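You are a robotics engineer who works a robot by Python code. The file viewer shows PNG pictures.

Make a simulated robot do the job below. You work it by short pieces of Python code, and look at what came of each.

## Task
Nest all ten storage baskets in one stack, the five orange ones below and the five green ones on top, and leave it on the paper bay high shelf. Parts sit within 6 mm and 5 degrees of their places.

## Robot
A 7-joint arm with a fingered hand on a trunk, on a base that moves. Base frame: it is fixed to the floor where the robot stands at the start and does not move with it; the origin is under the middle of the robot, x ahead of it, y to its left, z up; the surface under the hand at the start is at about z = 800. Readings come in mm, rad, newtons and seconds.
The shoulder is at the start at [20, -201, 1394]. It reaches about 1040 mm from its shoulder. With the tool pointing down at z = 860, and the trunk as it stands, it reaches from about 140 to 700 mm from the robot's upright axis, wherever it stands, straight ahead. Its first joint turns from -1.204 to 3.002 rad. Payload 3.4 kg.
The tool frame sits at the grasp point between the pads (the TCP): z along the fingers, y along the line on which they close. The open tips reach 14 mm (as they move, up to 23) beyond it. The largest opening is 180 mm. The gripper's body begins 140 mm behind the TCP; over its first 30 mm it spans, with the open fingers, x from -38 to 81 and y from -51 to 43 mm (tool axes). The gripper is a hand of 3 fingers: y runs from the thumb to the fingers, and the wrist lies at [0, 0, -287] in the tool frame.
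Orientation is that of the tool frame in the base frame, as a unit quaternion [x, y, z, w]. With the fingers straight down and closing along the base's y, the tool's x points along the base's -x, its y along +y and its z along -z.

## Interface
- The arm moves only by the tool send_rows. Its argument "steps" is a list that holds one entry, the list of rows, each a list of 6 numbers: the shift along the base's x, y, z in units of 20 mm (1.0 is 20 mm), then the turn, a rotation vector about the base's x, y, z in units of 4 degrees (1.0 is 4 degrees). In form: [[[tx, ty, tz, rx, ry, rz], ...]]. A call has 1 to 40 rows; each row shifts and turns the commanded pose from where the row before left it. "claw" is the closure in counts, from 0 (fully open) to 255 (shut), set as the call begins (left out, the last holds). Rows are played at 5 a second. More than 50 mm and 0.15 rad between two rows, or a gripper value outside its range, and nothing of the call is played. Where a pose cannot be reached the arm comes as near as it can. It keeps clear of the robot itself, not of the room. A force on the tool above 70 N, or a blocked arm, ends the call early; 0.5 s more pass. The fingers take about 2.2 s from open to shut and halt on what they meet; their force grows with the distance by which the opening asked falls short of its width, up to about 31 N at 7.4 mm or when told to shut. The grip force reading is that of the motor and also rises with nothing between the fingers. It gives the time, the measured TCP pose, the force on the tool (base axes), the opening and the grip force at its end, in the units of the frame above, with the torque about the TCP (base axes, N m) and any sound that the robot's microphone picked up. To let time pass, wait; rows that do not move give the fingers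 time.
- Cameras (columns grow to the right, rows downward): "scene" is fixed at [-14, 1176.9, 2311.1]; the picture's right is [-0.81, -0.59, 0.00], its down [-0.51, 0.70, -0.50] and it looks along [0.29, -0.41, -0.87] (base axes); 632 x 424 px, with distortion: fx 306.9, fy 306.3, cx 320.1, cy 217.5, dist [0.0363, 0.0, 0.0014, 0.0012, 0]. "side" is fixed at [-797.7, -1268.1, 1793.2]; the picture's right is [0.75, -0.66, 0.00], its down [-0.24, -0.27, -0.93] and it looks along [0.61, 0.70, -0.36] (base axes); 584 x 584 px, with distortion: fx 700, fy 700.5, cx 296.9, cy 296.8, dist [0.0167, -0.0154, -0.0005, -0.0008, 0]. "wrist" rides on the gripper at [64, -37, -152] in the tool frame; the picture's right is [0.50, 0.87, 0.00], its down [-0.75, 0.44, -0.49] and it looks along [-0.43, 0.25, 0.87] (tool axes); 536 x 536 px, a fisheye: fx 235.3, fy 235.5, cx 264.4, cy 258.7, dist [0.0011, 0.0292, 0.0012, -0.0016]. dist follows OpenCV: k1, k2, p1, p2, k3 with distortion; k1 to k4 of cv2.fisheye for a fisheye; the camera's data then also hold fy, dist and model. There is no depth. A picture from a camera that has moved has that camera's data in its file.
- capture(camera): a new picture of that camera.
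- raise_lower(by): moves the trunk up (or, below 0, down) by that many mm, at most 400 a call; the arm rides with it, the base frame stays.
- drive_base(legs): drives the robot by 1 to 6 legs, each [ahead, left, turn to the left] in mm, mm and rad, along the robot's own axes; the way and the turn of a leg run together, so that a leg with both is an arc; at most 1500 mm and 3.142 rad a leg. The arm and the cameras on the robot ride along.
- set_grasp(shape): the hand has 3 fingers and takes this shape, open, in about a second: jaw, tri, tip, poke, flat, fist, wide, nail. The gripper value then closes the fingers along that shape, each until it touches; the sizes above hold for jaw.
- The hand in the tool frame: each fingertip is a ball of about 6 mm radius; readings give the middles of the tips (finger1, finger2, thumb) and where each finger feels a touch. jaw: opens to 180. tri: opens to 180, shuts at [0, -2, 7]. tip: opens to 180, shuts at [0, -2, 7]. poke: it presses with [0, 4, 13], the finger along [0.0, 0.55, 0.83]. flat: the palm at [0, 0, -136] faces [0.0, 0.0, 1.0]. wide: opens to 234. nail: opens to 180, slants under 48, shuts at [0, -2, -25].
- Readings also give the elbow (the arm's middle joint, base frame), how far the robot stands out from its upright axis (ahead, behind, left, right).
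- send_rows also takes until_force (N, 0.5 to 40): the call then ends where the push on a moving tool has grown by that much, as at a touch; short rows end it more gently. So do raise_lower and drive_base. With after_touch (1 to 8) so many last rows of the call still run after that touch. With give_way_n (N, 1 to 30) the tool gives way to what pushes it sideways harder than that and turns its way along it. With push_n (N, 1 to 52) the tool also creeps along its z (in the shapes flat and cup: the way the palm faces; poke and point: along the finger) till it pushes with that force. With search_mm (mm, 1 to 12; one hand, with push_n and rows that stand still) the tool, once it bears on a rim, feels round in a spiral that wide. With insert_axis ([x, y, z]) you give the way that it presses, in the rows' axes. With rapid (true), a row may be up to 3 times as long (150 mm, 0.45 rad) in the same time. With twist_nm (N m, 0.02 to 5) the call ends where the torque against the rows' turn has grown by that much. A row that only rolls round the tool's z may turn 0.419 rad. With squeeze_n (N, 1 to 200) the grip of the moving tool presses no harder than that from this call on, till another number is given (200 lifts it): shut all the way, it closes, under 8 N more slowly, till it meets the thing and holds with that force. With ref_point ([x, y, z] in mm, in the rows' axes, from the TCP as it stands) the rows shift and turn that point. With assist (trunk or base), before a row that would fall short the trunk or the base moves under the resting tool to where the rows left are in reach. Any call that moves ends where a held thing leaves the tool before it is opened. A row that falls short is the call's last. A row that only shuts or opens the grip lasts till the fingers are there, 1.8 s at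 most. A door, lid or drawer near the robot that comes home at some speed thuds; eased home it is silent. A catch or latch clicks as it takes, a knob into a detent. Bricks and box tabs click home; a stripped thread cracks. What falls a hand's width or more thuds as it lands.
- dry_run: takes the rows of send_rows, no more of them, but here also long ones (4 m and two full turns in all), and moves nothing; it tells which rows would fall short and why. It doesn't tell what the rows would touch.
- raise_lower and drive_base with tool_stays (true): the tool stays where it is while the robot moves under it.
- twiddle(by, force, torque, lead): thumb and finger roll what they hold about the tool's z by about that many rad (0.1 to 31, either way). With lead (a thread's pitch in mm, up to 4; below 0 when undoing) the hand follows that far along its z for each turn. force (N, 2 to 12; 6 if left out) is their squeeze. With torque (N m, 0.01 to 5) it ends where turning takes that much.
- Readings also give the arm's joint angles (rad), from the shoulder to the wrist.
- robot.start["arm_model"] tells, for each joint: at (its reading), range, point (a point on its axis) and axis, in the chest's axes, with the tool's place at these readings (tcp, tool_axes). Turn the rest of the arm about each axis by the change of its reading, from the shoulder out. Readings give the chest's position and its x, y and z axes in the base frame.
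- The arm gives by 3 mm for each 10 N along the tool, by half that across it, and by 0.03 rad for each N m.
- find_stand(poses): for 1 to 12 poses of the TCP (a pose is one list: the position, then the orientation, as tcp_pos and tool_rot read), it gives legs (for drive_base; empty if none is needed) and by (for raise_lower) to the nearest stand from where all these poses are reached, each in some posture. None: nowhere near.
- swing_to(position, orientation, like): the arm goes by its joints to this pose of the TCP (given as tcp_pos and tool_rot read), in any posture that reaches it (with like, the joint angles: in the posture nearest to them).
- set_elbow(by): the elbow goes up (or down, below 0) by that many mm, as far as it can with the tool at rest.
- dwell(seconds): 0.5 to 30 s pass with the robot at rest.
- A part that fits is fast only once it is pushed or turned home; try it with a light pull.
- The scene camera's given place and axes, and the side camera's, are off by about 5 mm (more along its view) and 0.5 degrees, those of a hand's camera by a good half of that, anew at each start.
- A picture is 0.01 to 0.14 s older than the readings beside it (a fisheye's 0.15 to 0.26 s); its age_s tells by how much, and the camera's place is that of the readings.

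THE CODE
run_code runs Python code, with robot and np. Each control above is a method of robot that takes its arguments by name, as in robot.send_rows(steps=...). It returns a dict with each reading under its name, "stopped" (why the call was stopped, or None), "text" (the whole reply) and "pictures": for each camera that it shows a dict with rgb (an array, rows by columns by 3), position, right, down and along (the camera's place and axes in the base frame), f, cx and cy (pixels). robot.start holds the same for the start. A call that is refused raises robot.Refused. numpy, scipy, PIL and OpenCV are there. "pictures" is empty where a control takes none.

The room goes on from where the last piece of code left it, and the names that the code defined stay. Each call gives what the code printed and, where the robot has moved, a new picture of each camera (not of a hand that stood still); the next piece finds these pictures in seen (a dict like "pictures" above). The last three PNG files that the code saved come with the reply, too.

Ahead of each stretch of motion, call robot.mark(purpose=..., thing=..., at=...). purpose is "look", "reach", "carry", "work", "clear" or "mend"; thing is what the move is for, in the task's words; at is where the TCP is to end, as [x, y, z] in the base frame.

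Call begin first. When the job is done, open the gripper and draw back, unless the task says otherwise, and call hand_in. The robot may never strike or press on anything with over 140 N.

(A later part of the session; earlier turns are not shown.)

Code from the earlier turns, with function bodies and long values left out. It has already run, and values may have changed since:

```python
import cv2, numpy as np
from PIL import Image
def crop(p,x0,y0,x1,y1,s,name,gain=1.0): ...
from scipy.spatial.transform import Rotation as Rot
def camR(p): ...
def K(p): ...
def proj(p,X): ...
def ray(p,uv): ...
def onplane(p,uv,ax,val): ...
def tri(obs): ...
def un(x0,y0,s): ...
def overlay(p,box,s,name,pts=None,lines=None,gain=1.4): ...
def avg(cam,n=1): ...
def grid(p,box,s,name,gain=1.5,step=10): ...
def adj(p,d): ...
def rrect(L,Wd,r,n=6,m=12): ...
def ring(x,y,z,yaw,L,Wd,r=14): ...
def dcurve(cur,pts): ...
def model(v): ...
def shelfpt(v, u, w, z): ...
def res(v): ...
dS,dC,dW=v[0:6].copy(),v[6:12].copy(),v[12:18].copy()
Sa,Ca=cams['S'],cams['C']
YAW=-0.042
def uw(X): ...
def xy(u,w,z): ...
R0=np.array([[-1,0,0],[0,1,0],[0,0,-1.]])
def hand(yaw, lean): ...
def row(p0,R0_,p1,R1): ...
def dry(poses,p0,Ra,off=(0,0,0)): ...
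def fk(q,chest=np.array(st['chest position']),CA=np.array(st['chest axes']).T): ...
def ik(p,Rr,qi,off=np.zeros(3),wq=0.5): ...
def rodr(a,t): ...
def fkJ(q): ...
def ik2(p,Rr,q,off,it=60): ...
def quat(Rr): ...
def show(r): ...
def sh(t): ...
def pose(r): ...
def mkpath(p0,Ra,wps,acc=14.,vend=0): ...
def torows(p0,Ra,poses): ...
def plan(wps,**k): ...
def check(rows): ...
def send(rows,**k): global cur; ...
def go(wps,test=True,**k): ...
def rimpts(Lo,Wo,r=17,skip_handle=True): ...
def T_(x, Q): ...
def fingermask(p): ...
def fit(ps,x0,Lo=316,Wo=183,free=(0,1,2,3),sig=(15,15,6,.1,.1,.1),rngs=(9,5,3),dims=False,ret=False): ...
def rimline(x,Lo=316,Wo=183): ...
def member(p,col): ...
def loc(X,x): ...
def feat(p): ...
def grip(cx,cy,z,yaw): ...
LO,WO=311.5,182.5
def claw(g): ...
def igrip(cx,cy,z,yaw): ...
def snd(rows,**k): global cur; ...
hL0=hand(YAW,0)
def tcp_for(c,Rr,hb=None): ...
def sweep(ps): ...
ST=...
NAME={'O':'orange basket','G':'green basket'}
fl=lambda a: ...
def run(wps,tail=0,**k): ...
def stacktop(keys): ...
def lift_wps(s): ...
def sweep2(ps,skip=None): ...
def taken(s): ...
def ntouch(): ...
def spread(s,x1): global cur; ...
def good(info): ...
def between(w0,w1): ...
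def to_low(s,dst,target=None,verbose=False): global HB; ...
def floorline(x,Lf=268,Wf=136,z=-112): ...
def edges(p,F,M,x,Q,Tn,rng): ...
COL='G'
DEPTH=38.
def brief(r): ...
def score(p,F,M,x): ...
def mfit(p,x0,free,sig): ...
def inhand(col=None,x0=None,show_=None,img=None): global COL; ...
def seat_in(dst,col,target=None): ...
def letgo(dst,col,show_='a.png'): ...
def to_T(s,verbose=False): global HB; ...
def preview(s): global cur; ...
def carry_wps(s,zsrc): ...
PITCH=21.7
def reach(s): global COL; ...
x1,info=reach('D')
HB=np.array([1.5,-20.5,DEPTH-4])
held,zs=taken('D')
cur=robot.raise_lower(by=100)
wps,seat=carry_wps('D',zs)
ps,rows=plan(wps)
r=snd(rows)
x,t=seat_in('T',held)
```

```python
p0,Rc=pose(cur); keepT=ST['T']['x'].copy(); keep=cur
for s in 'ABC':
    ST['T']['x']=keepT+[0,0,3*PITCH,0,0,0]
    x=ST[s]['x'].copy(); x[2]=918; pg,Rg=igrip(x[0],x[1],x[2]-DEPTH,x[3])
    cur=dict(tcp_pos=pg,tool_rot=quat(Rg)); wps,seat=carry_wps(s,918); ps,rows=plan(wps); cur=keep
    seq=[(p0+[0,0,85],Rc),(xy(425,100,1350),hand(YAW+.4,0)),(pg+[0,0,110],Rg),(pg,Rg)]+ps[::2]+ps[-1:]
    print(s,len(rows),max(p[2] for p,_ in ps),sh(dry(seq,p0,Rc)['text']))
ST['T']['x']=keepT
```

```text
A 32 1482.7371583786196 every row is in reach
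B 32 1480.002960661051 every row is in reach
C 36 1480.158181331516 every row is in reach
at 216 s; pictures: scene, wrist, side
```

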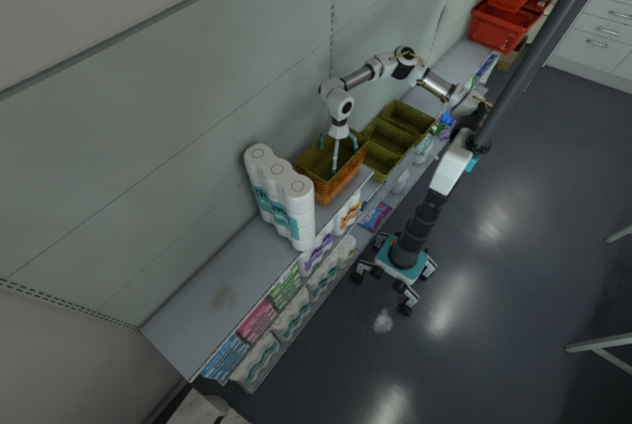

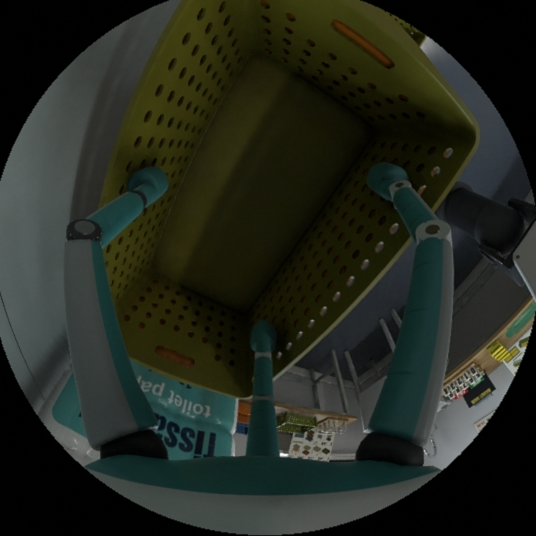

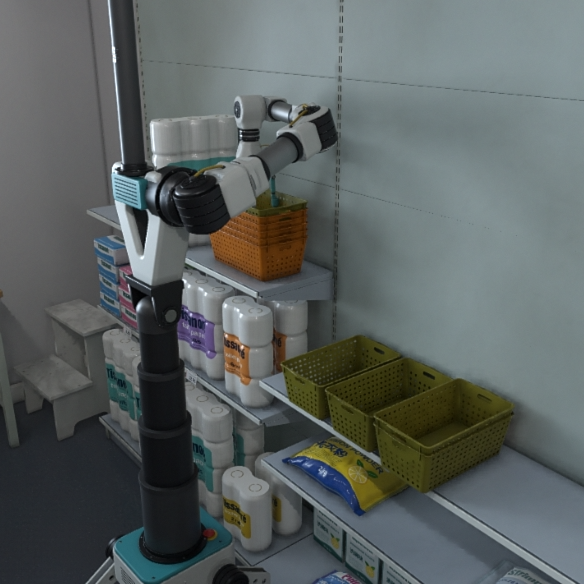

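```python
PITCH=21.5
for s in 'AB': ST[s]['x'][1]-=3; ST[s]['x'][2]=918
to_T('C');
```

```text
t 222.1 [415.6, -376.1, 900.6] F [0.0, 0.4, 0.0] gap 156.2 tips [[73.2, 41.6], [-72.3, 42.2], [-0.2, -83.9]] touch 0  []
  seen [ 416.949 -401.472  937.71    -0.075    0.       0.   ] n=46 inl=46 med=0.20 moved [ 1.965 -0.004 -2.74   0.003]
  fix [ 3.109 -1.938 -0.89 ]
  t 223.9 [419.0, -380.0, 899.8] F [-0.09, 0.31, -0.47] gap 151.7 tips [[77.7, 45.0], [-77.2, 43.7], [-0.2, -95.2]] touch 0  []
  t 224.5 [418.9, -380.1, 900.0] F [0.01, -0.18, -0.09] gap 213.6 tips [[94.0, 49.4], [-94.2, 48.9], [-0.9, -101.4]] touch 3  []
  t 231.7 [454.2, 391.6, 1331.3] F [-1.1, -0.3, -0.7] gap 185.2 tips [[98.8, 56.4], [-98.9, 57.2], [0.0, -92.6]] touch 3  []
  basket [ 477.918  393.084 1367.323] ang [ 1.511  0.041 -0.003] in hand [  2.753 -23.502  36.089] n=41 inl=36 med=0.15 
  to go [ -4.939  -0.906 -41.567] 0.002
  t 235.3 [448.6, 391.6, 1293.6] F [2.4, 0.5, 0.4] gap 184.1 tips [[97.9, 56.0], [-97.8, 57.3], [-0.5, -94.0]] touch 3 stopped in row 10: the force on the tool changed by as much  []
  off seat (by the hand) [-0.661  0.906  3.867]
  t 236.4 [447.8, 393.1, 1291.3] F [0.93, -0.16, 0.47] gap 158.1 tips [[74.7, 43.4], [-75.4, 44.2], [0.4, -83.6]] touch 0  []
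  basket [ 468.388  391.426 1327.622] ang [1.515 0.002 0.003] in hand [ -0.677 -20.596  36.35 ] n=45 inl=38 med=0.21 
  step [-4.591 -0.752 23.367  0.003]
at 236 s; pictures: scene, wrist, side, a.png
```

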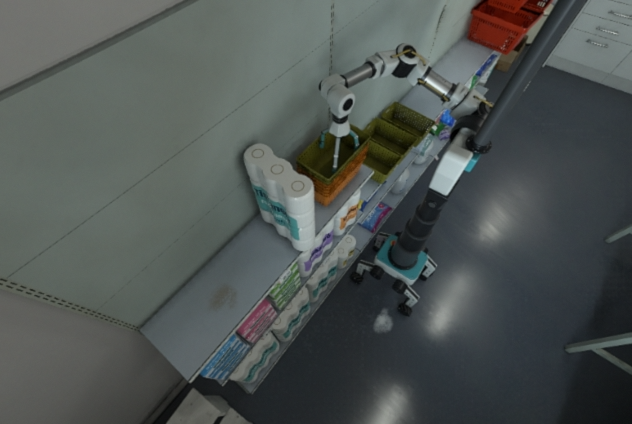

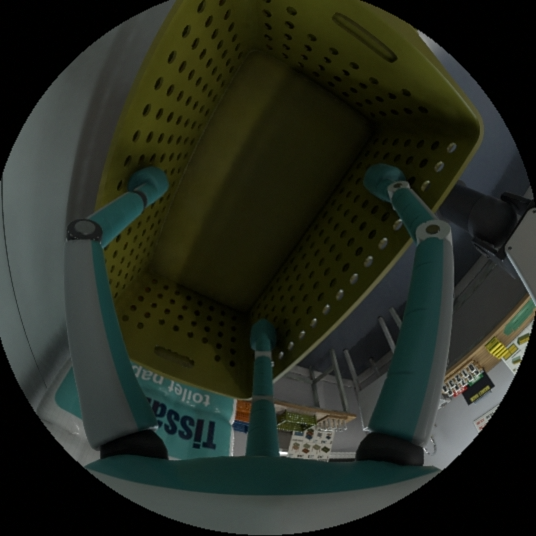

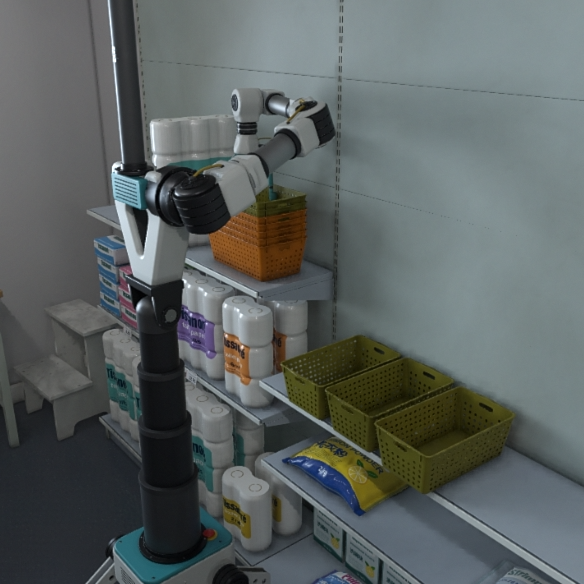

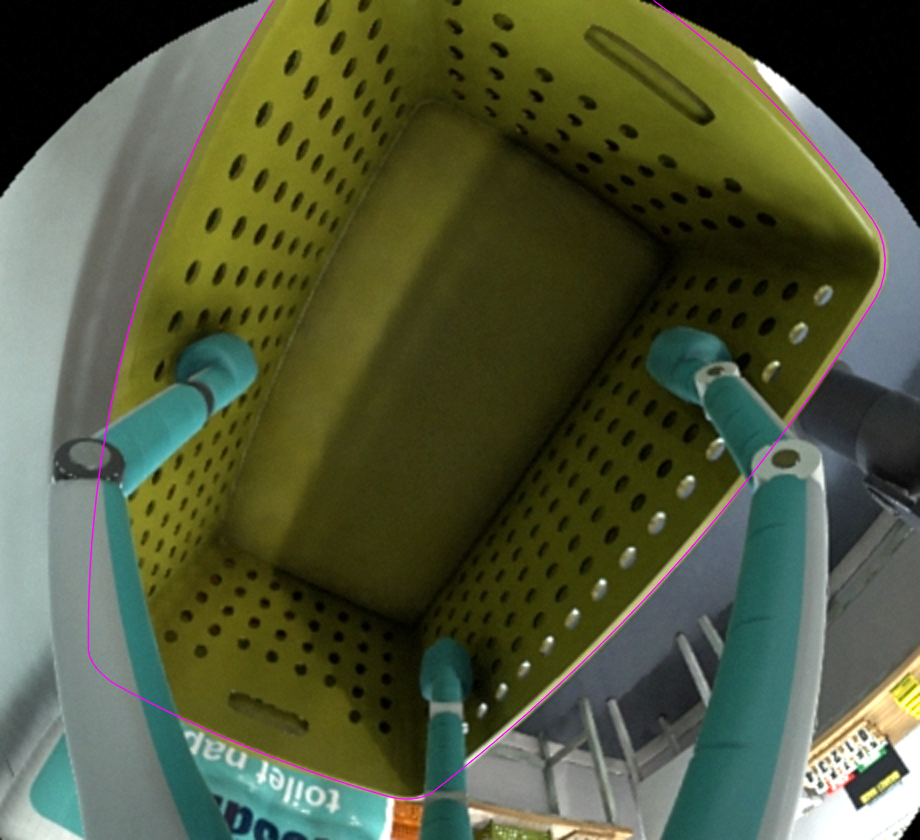

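```python
Sn=adj(seen['side'],dS); xt=ST['T']['x']
lines=[rimline(np.r_[xt[:2],1197.3+21.7*i,xt[3:]],LO,WO) for i in (0,4,6)]+[floorline(np.r_[xt[:2],1197.3,xt[3:]],272,140,-115)]
a=overlay(Sn,(205,165,325,295),7,None,lines=lines,gain=1.8); b=overlay(Sn,(205,165,325,295),7,None,gain=1.8)
Image.fromarray(np.hstack([a,b])).save('b.png')
```

```text
at 236 s; pictures: b.png
```

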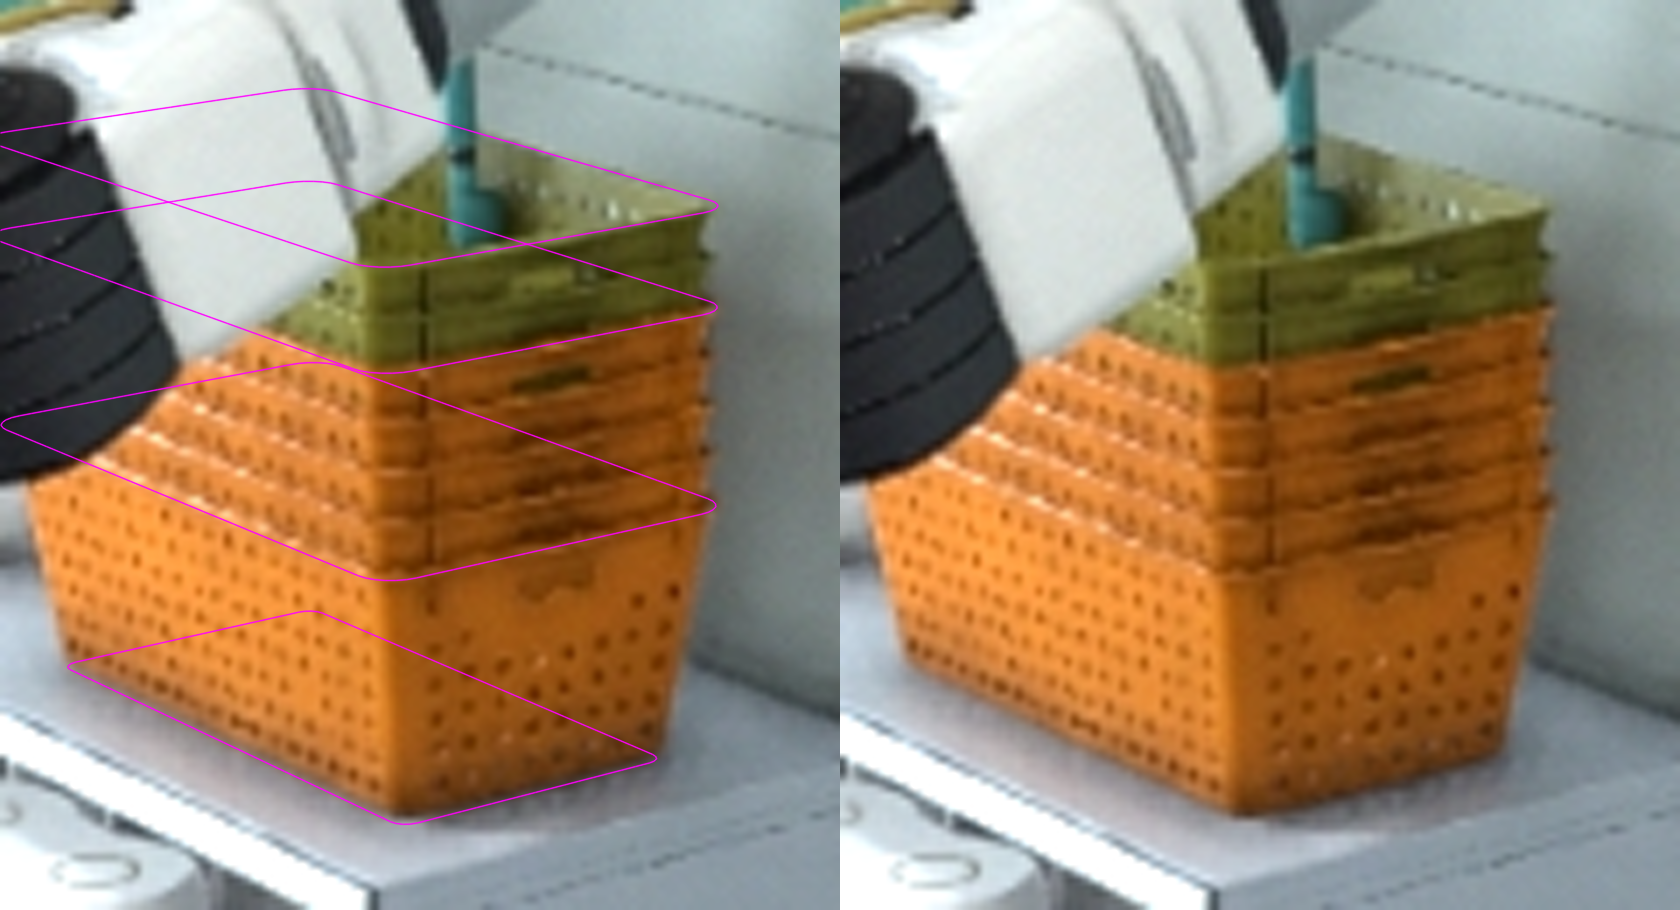

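```python
def seat_in(dst,col,target=None):
    x,rel=inhand(col)
    assert np.linalg.norm(rel-HB)<11, 'basket has moved in the hand'
    t=target if target is not None else ST[dst]['x']+[0,0,PITCH,0,0,0]
    p0,Rc=pose(cur); Rh=Rc@R0.T
    use=np.r_[0.5*(rel[:2]+[2.,-21.]),rel[2]]; x[:3]=p0+Rh@use
    d=t[:3]-x[:3]; dy=t[3]-x[3]; print('  to go',d,round(dy,3))
    n=int(np.ceil((-d[2]+5)/4.8)); ps=[]
    for i in range(1,n+1):
        f=min(1,i/3); ps.append((p0+[d[0]*f,d[1]*f,(d[2]-5)*i/n],Rot.from_euler('z',dy*f).as_matrix()@Rc))
    snd(torows(p0,Rc,ps),until_force=3.5)
    x=x+np.r_[pose(cur)[0]-p0,dy,0,0]; print('  off seat (by the hand)',x[:3]-t[:3])
    return x,t
ST['T']['x'][:2]=[472.5,392.]; ST['T']['x'][2]=1326.8
ST['C']['x'][1]-=3; ST['C']['x'][2]=917.5
to_T('C');
```

```text
t 243.2 [419.9, -383.0, 877.1] F [0.6, 0.4, 0.9] gap 156.1 tips [[73.7, 42.2], [-72.4, 42.2], [0.4, -83.6]] touch 0  []
  seen [ 414.779 -406.636  917.976   -0.085    0.       0.   ] n=42 inl=42 med=0.14 moved [-2.17  -2.165  0.476 -0.01 ]
  fix [-3.126 -0.221  2.876]
  t 245.0 [414.8, -383.0, 882.6] F [0.14, 0.21, -0.32] gap 160.5 tips [[77.0, 44.7], [-79.3, 44.7], [-0.2, -96.8]] touch 0  []
  t 245.6 [414.7, -382.8, 882.1] F [0.08, 0.03, -1.12] gap 217.0 tips [[96.1, 50.1], [-95.8, 49.1], [0.1, -101.1]] touch 3  []
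  t 253.8 [453.7, 393.0, 1351.5] F [-0.2, -0.2, -0.4] gap 184.5 tips [[98.1, 57.4], [-98.2, 56.3], [0.0, -94.8]] touch 3  []
  basket [ 476.327  392.891 1383.699] ang [ 1.518  0.002 -0.036] in hand [  1.284 -22.413  32.323] n=44 inl=37 med=0.17 
  to go [ -3.141  -1.287 -35.405] -0.002
  t 257.4 [450.6, 391.6, 1318.3] F [-0.5, 1.0, -0.9] gap 185.5 tips [[99.6, 56.5], [-99.5, 58.0], [0.0, -94.8]] touch 3 stopped in row 9: the force on the tool changed by as much a []
  off seat (by the hand) [ 0.041 -0.113  2.205]
  t 258.6 [448.7, 390.7, 1320.0] F [-0.14, 0.13, -0.12] gap 156.2 tips [[71.1, 40.8], [-70.7, 40.4], [0.4, -78.4]] touch 0  []
  basket [ 471.805  391.83  1348.161] ang [1.52  0.017 0.002] in hand [  2.423 -22.975  28.186] n=46 inl=39 med=0.22 
  step [-0.695 -0.17  21.361  0.005]
at 259 s; pictures: scene, wrist, side, a.png
```

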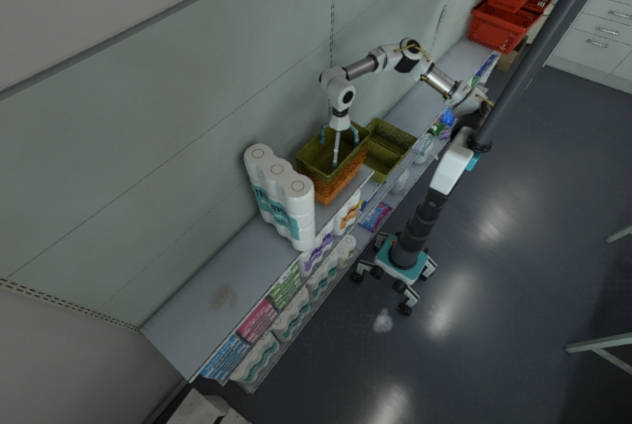

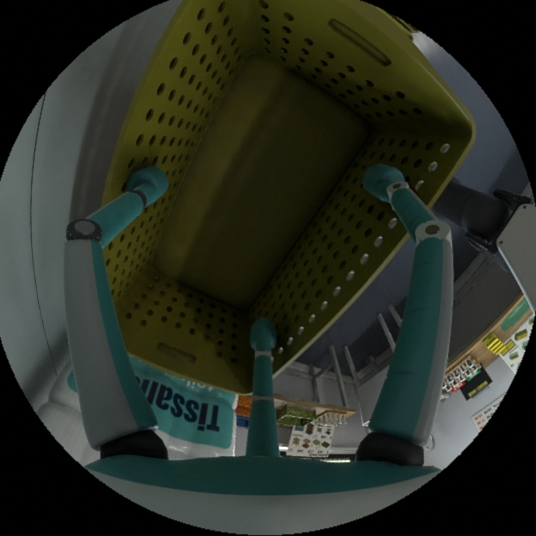

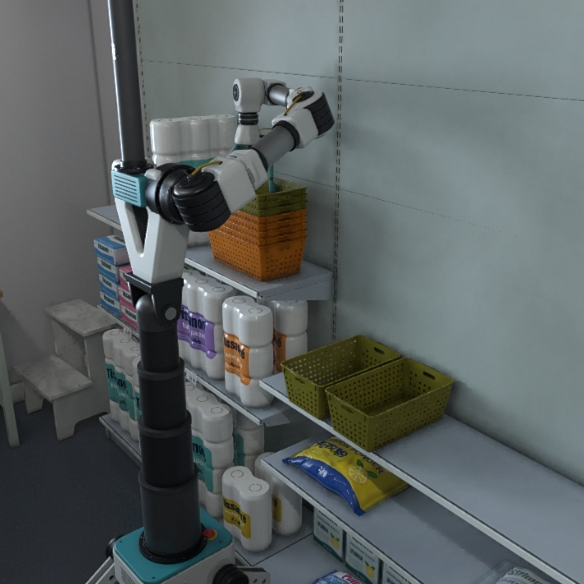

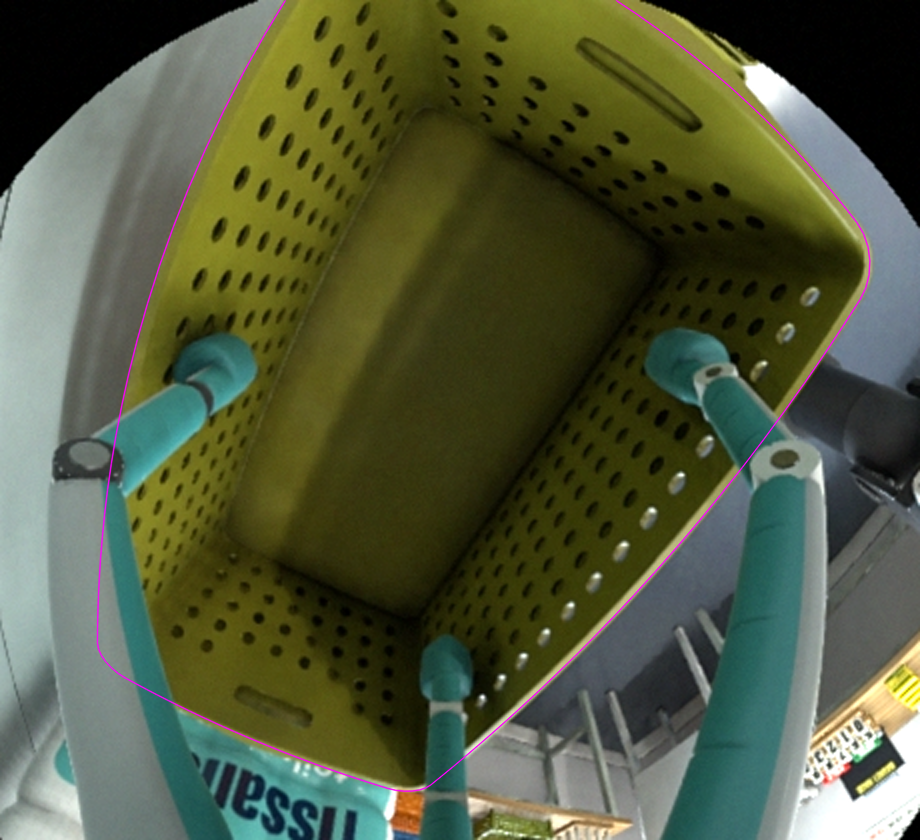

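```python
ST['T']['x'][:2]=[472.5,392.]; ST['T']['x'][3]=1.516
to_T('B');
```

```text
t 264.3 [441.6, -181.6, 879.8] F [-0.2, -0.2, 0.1] gap 154.9 tips [[72.9, 41.5], [-73.1, 42.0], [0.1, -84.4]] touch 0  []
  seen [ 439.965 -207.732  916.245   -0.062    0.       0.   ] n=47 inl=45 med=0.17 moved [ 0.862 -1.765 -1.755 -0.01 ]
  fix [-0.167 -2.678 -1.555]
  t 266.1 [439.9, -184.8, 877.3] F [0.07, -0.01, -0.25] gap 184.6 tips [[84.0, 48.8], [-83.9, 47.8], [-0.2, -99.5]] touch 3  []
  t 273.3 [453.0, 392.5, 1373.2] F [-0.2, -0.2, -1.8] gap 185.5 tips [[97.0, 56.8], [-98.3, 56.7], [-0.4, -94.1]] touch 3  []
  basket [ 471.699  392.637 1408.506] ang [ 1.514 -0.049 -0.003] in hand [  1.237 -18.614  35.329] n=45 inl=38 med=0.21 
  to go [ -0.41   -0.957 -38.845] 0.002
  t 276.8 [451.6, 391.0, 1341.7] F [-0.1, 0.0, -1.6] gap 185.8 tips [[98.2, 56.7], [-98.3, 56.7], [-0.4, -94.1]] touch 3 stopped in row 10: the force on the tool changed by as much  []
  off seat (by the hand) [-0.99  -0.543  7.345]
Traceback (most recent call last):
  File "code58", line 3, in <module>
    to_T('B');
    ~~~~^^^^^
  File "code49", line 28, in to_T
    x,t=seat_in('T',held); assert abs(x[2]-t[2])<6
                                  ^^^^^^^^^^^^^^^^
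AssertionError
at 277 s; pictures: scene, wrist, side
```

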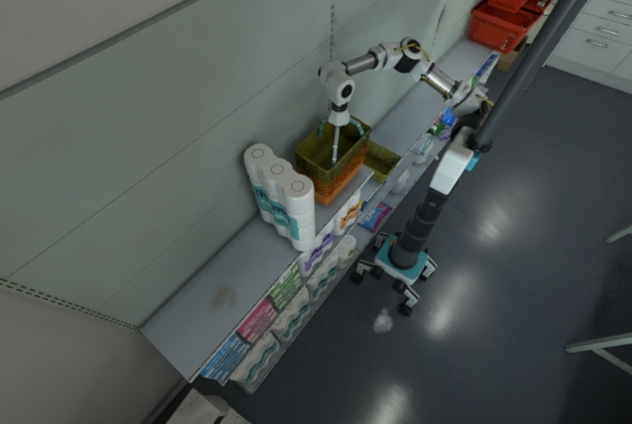

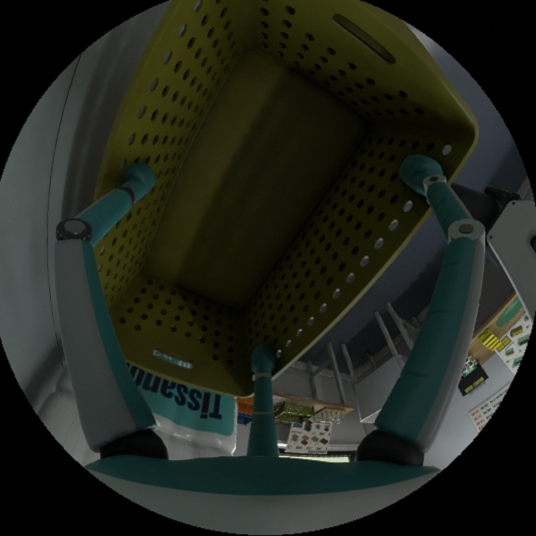

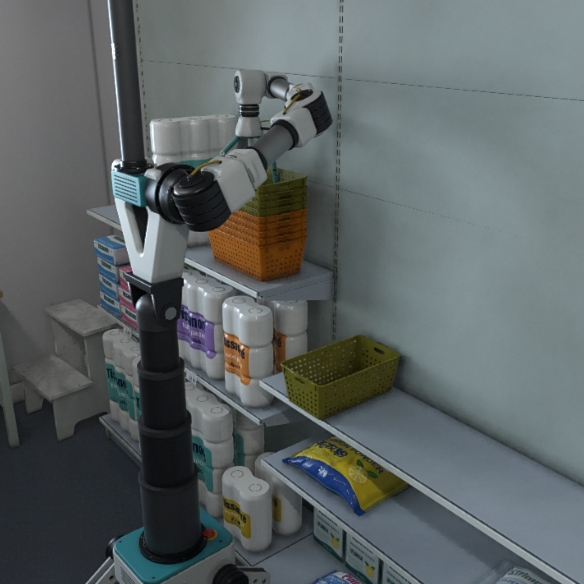

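```python
x,rel=inhand('G'); t=ST['T']['x']+[0,0,PITCH,0,0,0]; print(x[:3]-t[:3])
p0,Rc=pose(cur)
Rb=Rot.from_euler('ZYX',[x[3],x[5],x[4]]).as_matrix(); Rfix=Rot.from_euler('z',x[3]).as_matrix()@Rb.T
Rfix=Rot.from_rotvec(0.8*Rot.from_matrix(Rfix).as_rotvec()).as_matrix()
p1=x[:3]+Rfix@(p0-x[:3])+[0,0,t[2]-x[2]-2]; print(p1-p0)
assert np.linalg.norm(p1-p0)<13
d=np.array(row(p0,Rc,p1,Rfix@Rc))/3
snd([d]*3,until_force=4.)
x,rel=inhand('G'); print(x[:3]-t[:3]); assert abs(x[2]-t[2])<5
letgo('T','G');
```

```text
basket [ 474.698  394.163 1375.225] ang [ 1.513 -0.003 -0.001] in hand [  4.275 -22.479  33.82 ] n=44 inl=39 med=0.09 
[2.198 2.163 5.564]
[-0.073 -0.01  -7.512]
  t 281.2 [453.4, 389.2, 1338.6] F [-1.7, 0.1, -1.8] gap 185.9 tips [[99.0, 57.4], [-100.1, 57.8], [-0.4, -94.1]] touch 3 stopped in row 3: the force on the tool changed by as much a []
  basket [ 474.989  391.179 1370.819] ang [ 1.508 -0.016  0.011] in hand [  3.092 -20.906  32.58 ] n=45 inl=39 med=0.30 
[ 2.489 -0.821  1.158]
  t 282.4 [453.1, 389.6, 1339.2] F [-0.22, -0.1, -0.11] gap 158.7 tips [[75.3, 43.9], [-75.9, 43.8], [0.8, -84.4]] touch 0  []
  basket [ 473.53   390.963 1369.53 ] ang [ 1.511  0.001 -0.   ] in hand [  2.67  -20.193  30.402] n=46 inl=40 med=0.18 
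  step [ 1.03  -1.037 21.369 -0.005]
at 282 s; pictures: scene, wrist, side, a.png
```

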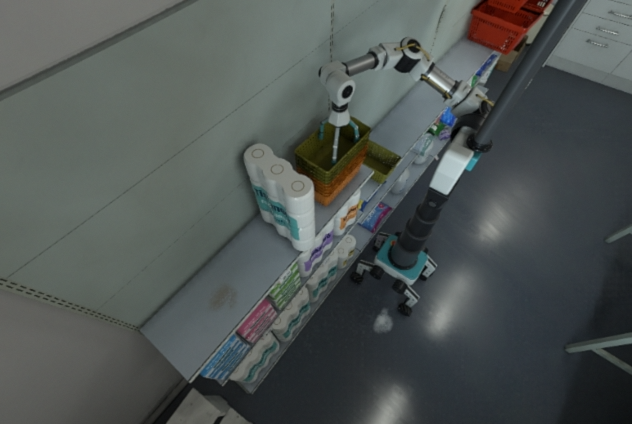

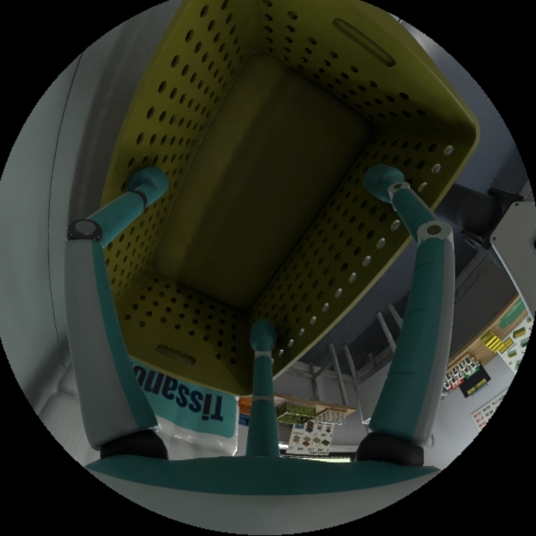

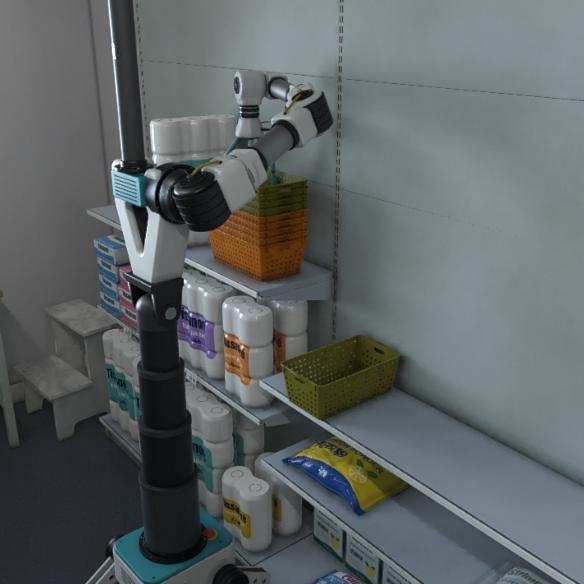

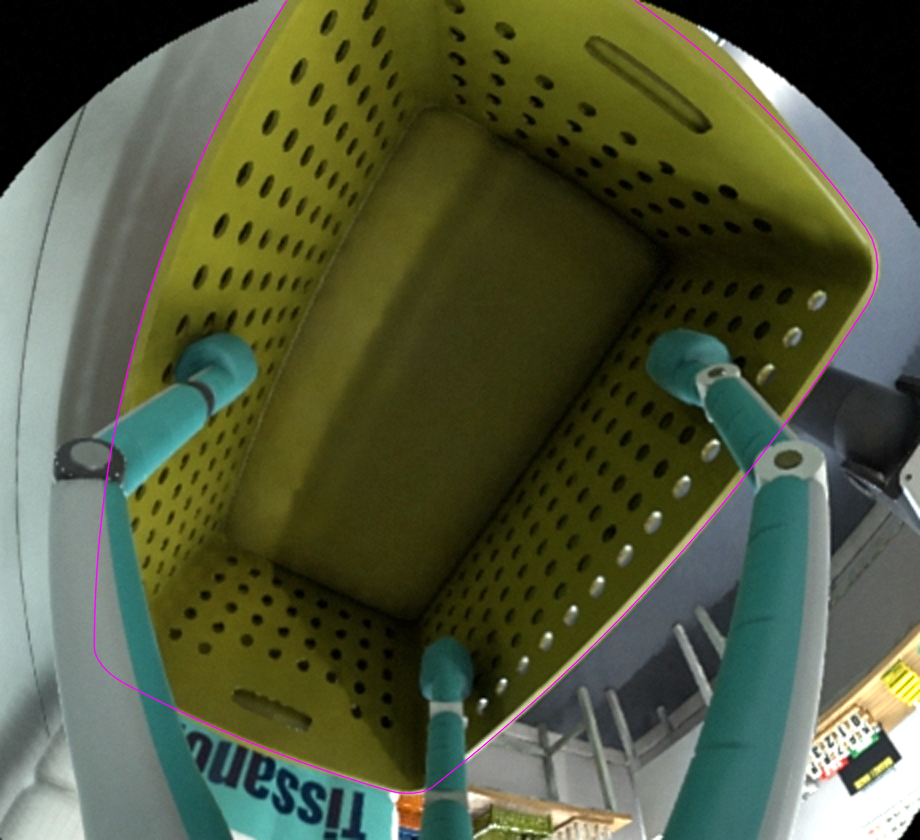

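```python
ST['T']['x'][:2]=[472.8,391.8]; ST['T']['x'][3]=1.514; ST['A']['x'][1]+=1.5; ST['A']['x'][2]=917.
x1,info=reach('A'); assert good(info); spread('A',x1)
HB=np.array([1.5,-20.5,DEPTH-5]); held,zs=taken('A')
wps,seat=carry_wps('A',zs); robot.mark(purpose='carry',thing='green basket',at=fl(seat))
run(wps); assert ntouch()==3
x,t=seat_in('T',held)
if abs(x[2]-t[2])>=6:
    snd([[0,0,-.15,0,0,0]]*3,until_force=4.); x,rel=inhand('G'); assert abs(x[2]-t[2])<6
letgo('T',held);
```

```text
t 288.2 [448.5, 12.6, 877.1] F [-0.3, 0.4, -0.6] gap 156.2 tips [[72.7, 41.7], [-71.6, 42.4], [0.4, -84.3]] touch 0  []
  seen [448.617 -16.271 915.367  -0.047   0.      0.   ] n=48 inl=48 med=0.23 moved [-0.531 -3.763 -1.633 -0.007]
  fix [ 1.213 -5.397  0.267]
  t 290.0 [450.7, 7.4, 878.7] F [-0.01, -0.11, -0.33] gap 190.7 tips [[86.5, 47.9], [-85.5, 47.4], [0.8, -100.3]] touch 3  []
  t 296.9 [452.3, 388.8, 1393.4] F [0.0, 0.2, -1.1] gap 186.2 tips [[96.6, 57.3], [-97.6, 56.7], [0.1, -92.8]] touch 3  []
  basket [ 475.827  388.947 1429.4  ] ang [ 1.514 -0.004 -0.031] in hand [  1.677 -23.373  36.061] n=42 inl=35 med=0.16 
  to go [ -1.851   2.625 -38.374] -0.0
  t 300.6 [449.9, 394.5, 1358.9] F [0.3, 0.4, 0.7] gap 186.2 tips [[97.7, 57.4], [-97.6, 56.7], [0.5, -94.0]] touch 3 stopped in row 10: the force on the tool changed by as much  []
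  off seat (by the hand) [-0.549  3.075  3.874]
  t 301.8 [450.0, 394.8, 1359.1] F [0.33, 0.07, 0.27] gap 158.9 tips [[76.0, 43.9], [-74.3, 43.6], [-0.4, -83.8]] touch 0  []
  basket [ 471.195  393.69  1389.801] ang [ 1.513 -0.005  0.004] in hand [  0.217 -21.09   30.792] n=45 inl=39 med=0.22 
  step [-1.605  1.89  20.271 -0.001]
at 302 s; pictures: scene, wrist, side, a.png
```

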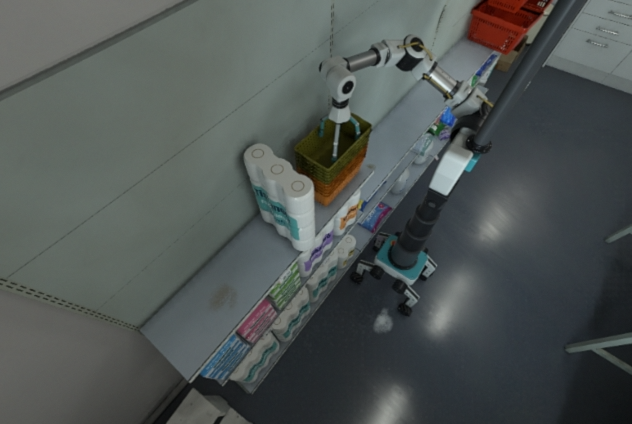

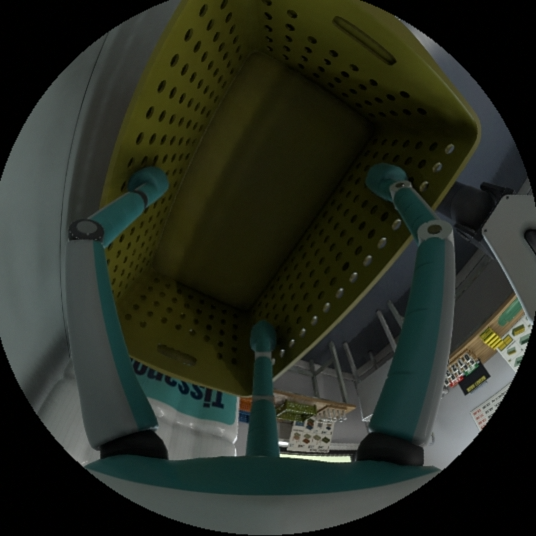

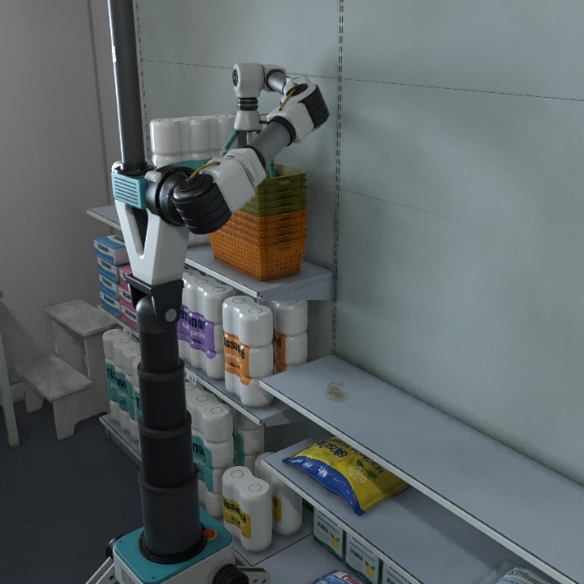

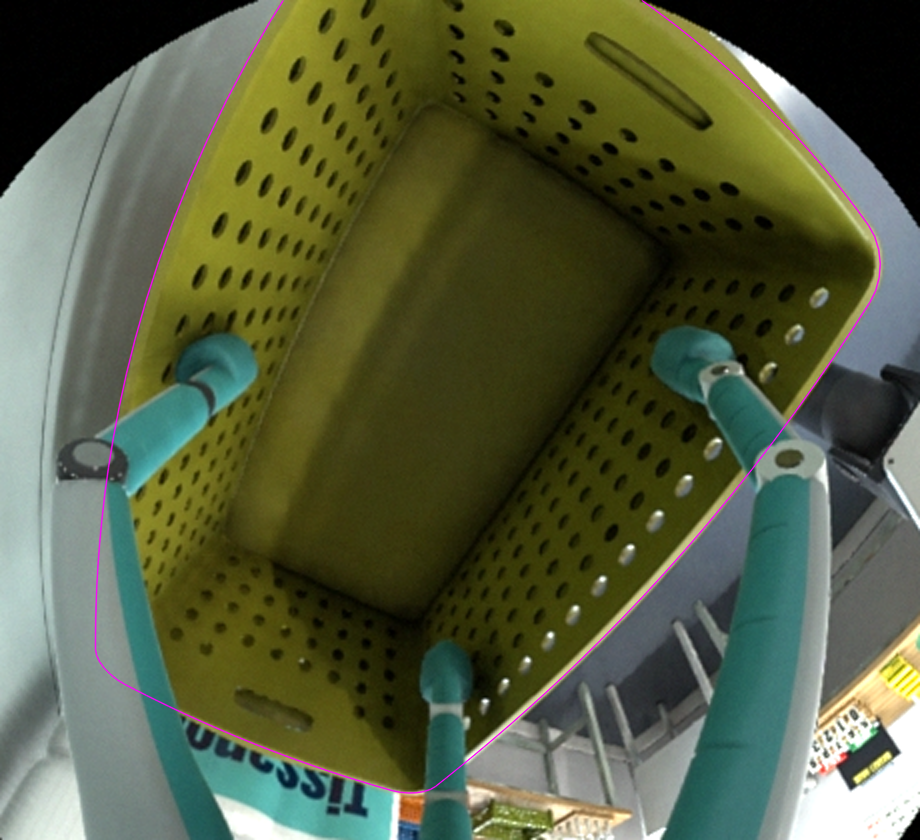

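```python
p0,Rc=pose(cur); pe=xy(380,-120,1230)
robot.mark(purpose='clear',thing='stack of baskets',at=fl(pe))
run([(p0+[0,0,75],Rc,25,28),(p0+[-5,-40,80],hand(YAW+1.4,0),0,28)])
run([(xy(400,90,1435),hand(YAW+.5,0),80,42),(pe,hL0,0,42)],claw=0)
Sn=adj(robot.capture(camera='side')['pictures']['side'],dS); Cn=adj(robot.capture(camera='scene')['pictures']['scene'],dC)
xt=ST['T']['x']
lines=[rimline(np.r_[472.5,392,1197.3+21.4*i,1.515,0,0],LO,WO) for i in (0,4,9)]
a=overlay(Sn,(195,145,325,295),6,None,lines=lines,gain=1.8); b=overlay(Sn,(195,145,325,295),6,None,gain=1.8)
Image.fromarray(np.hstack([a,b])).save('a.png')
a=overlay(Cn,(230,100,400,270),4,None,gain=1.5); b=overlay(Ca,(230,100,400,270),4,None,gain=1.5)
Image.fromarray(np.hstack([a,b])).save('b.png')
overlay(Sn,(240,330,440,530),5,'c.png',gain=1.5);
```

```text
t 303.6 [446.7, 353.4, 1440.3] F [0.1, -0.1, -0.4] gap 154.4 tips [[73.8, 41.7], [-72.5, 41.9], [-0.4, -83.8]] touch 0  []
  t 307.5 [373.5, -135.5, 1229.4] F [-1.4, 0.3, -0.8] gap 232.8 tips [[107.1, 61.4], [-107.4, 62.1], [0.5, -123.8]] touch 0  []
at 307 s; pictures: scene, wrist, side, a.png, b.png, c.png
```

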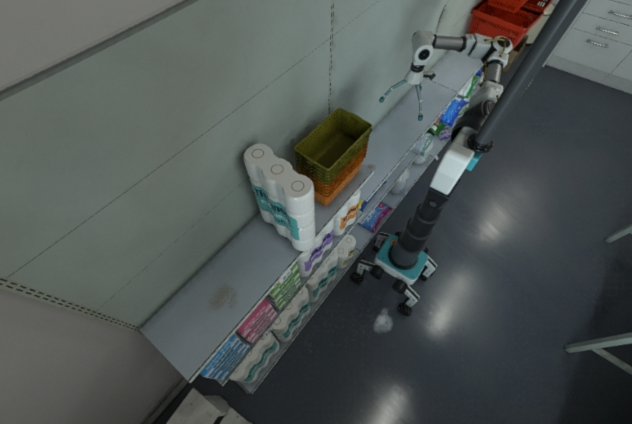

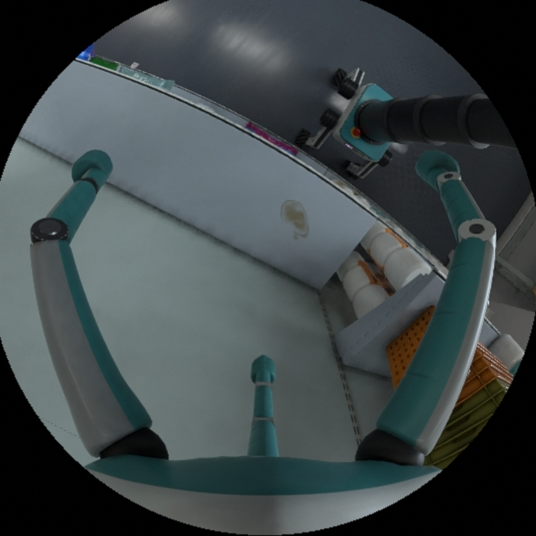

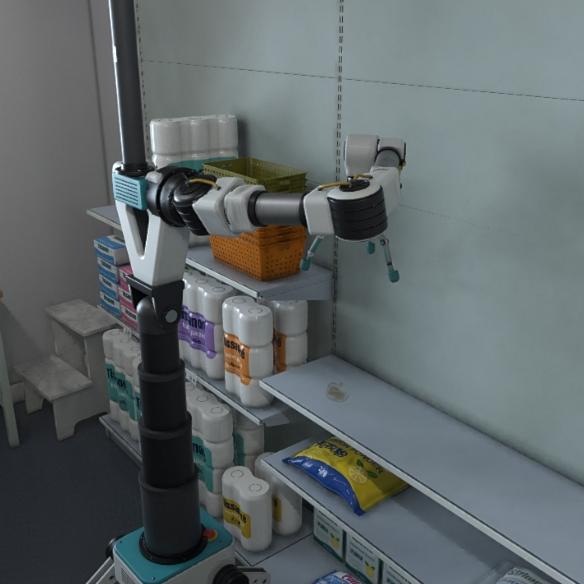

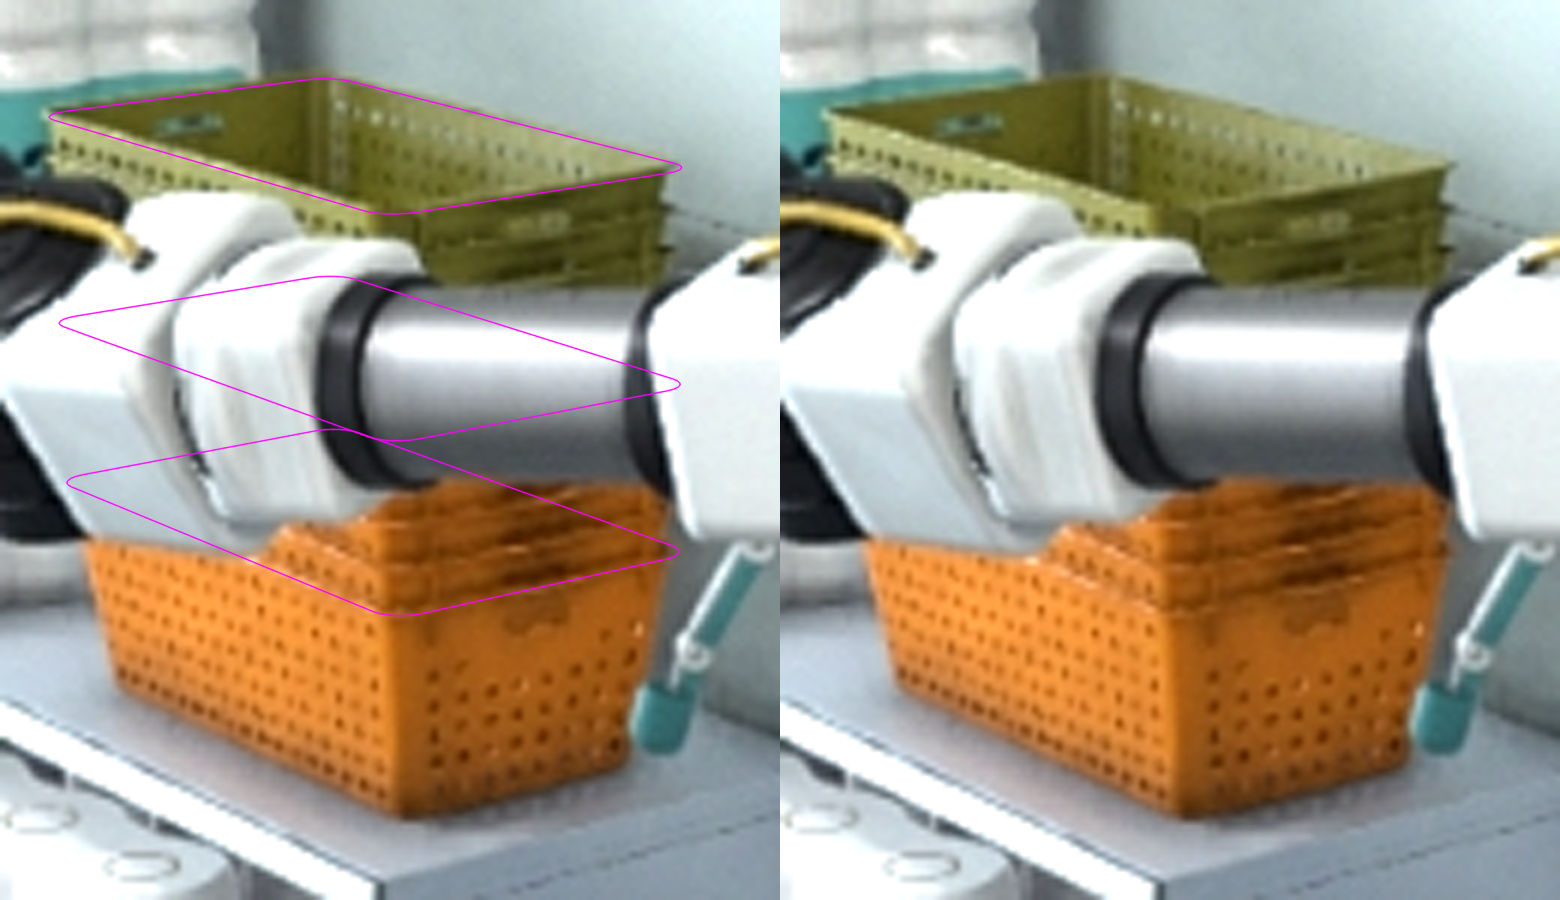

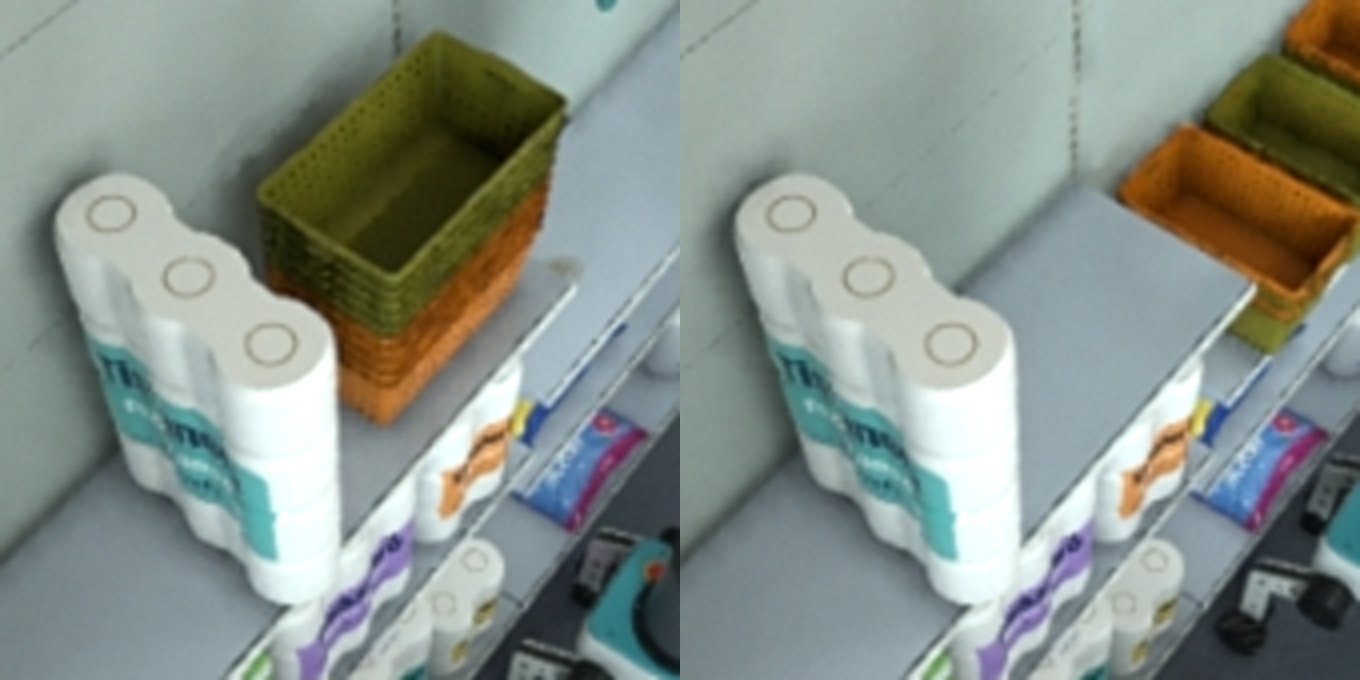

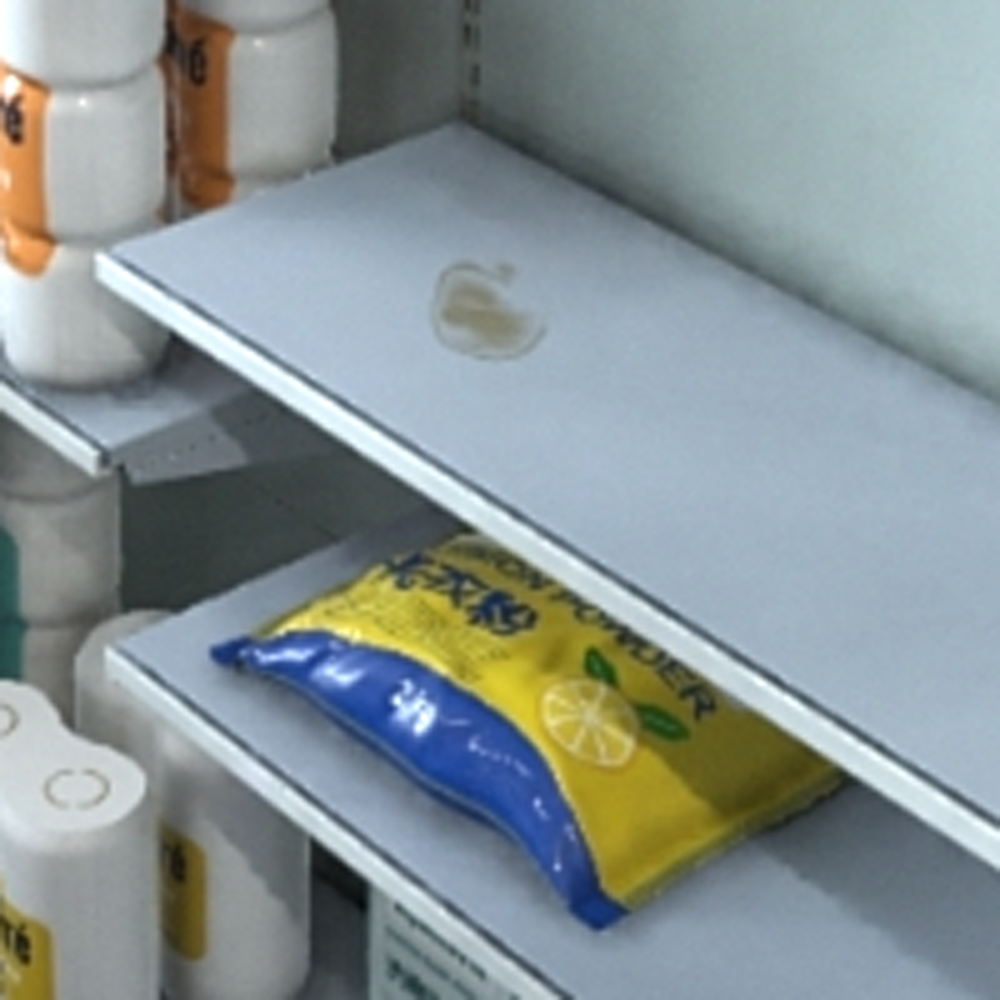

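Request:
hand_in()

```text
Handed in.
```

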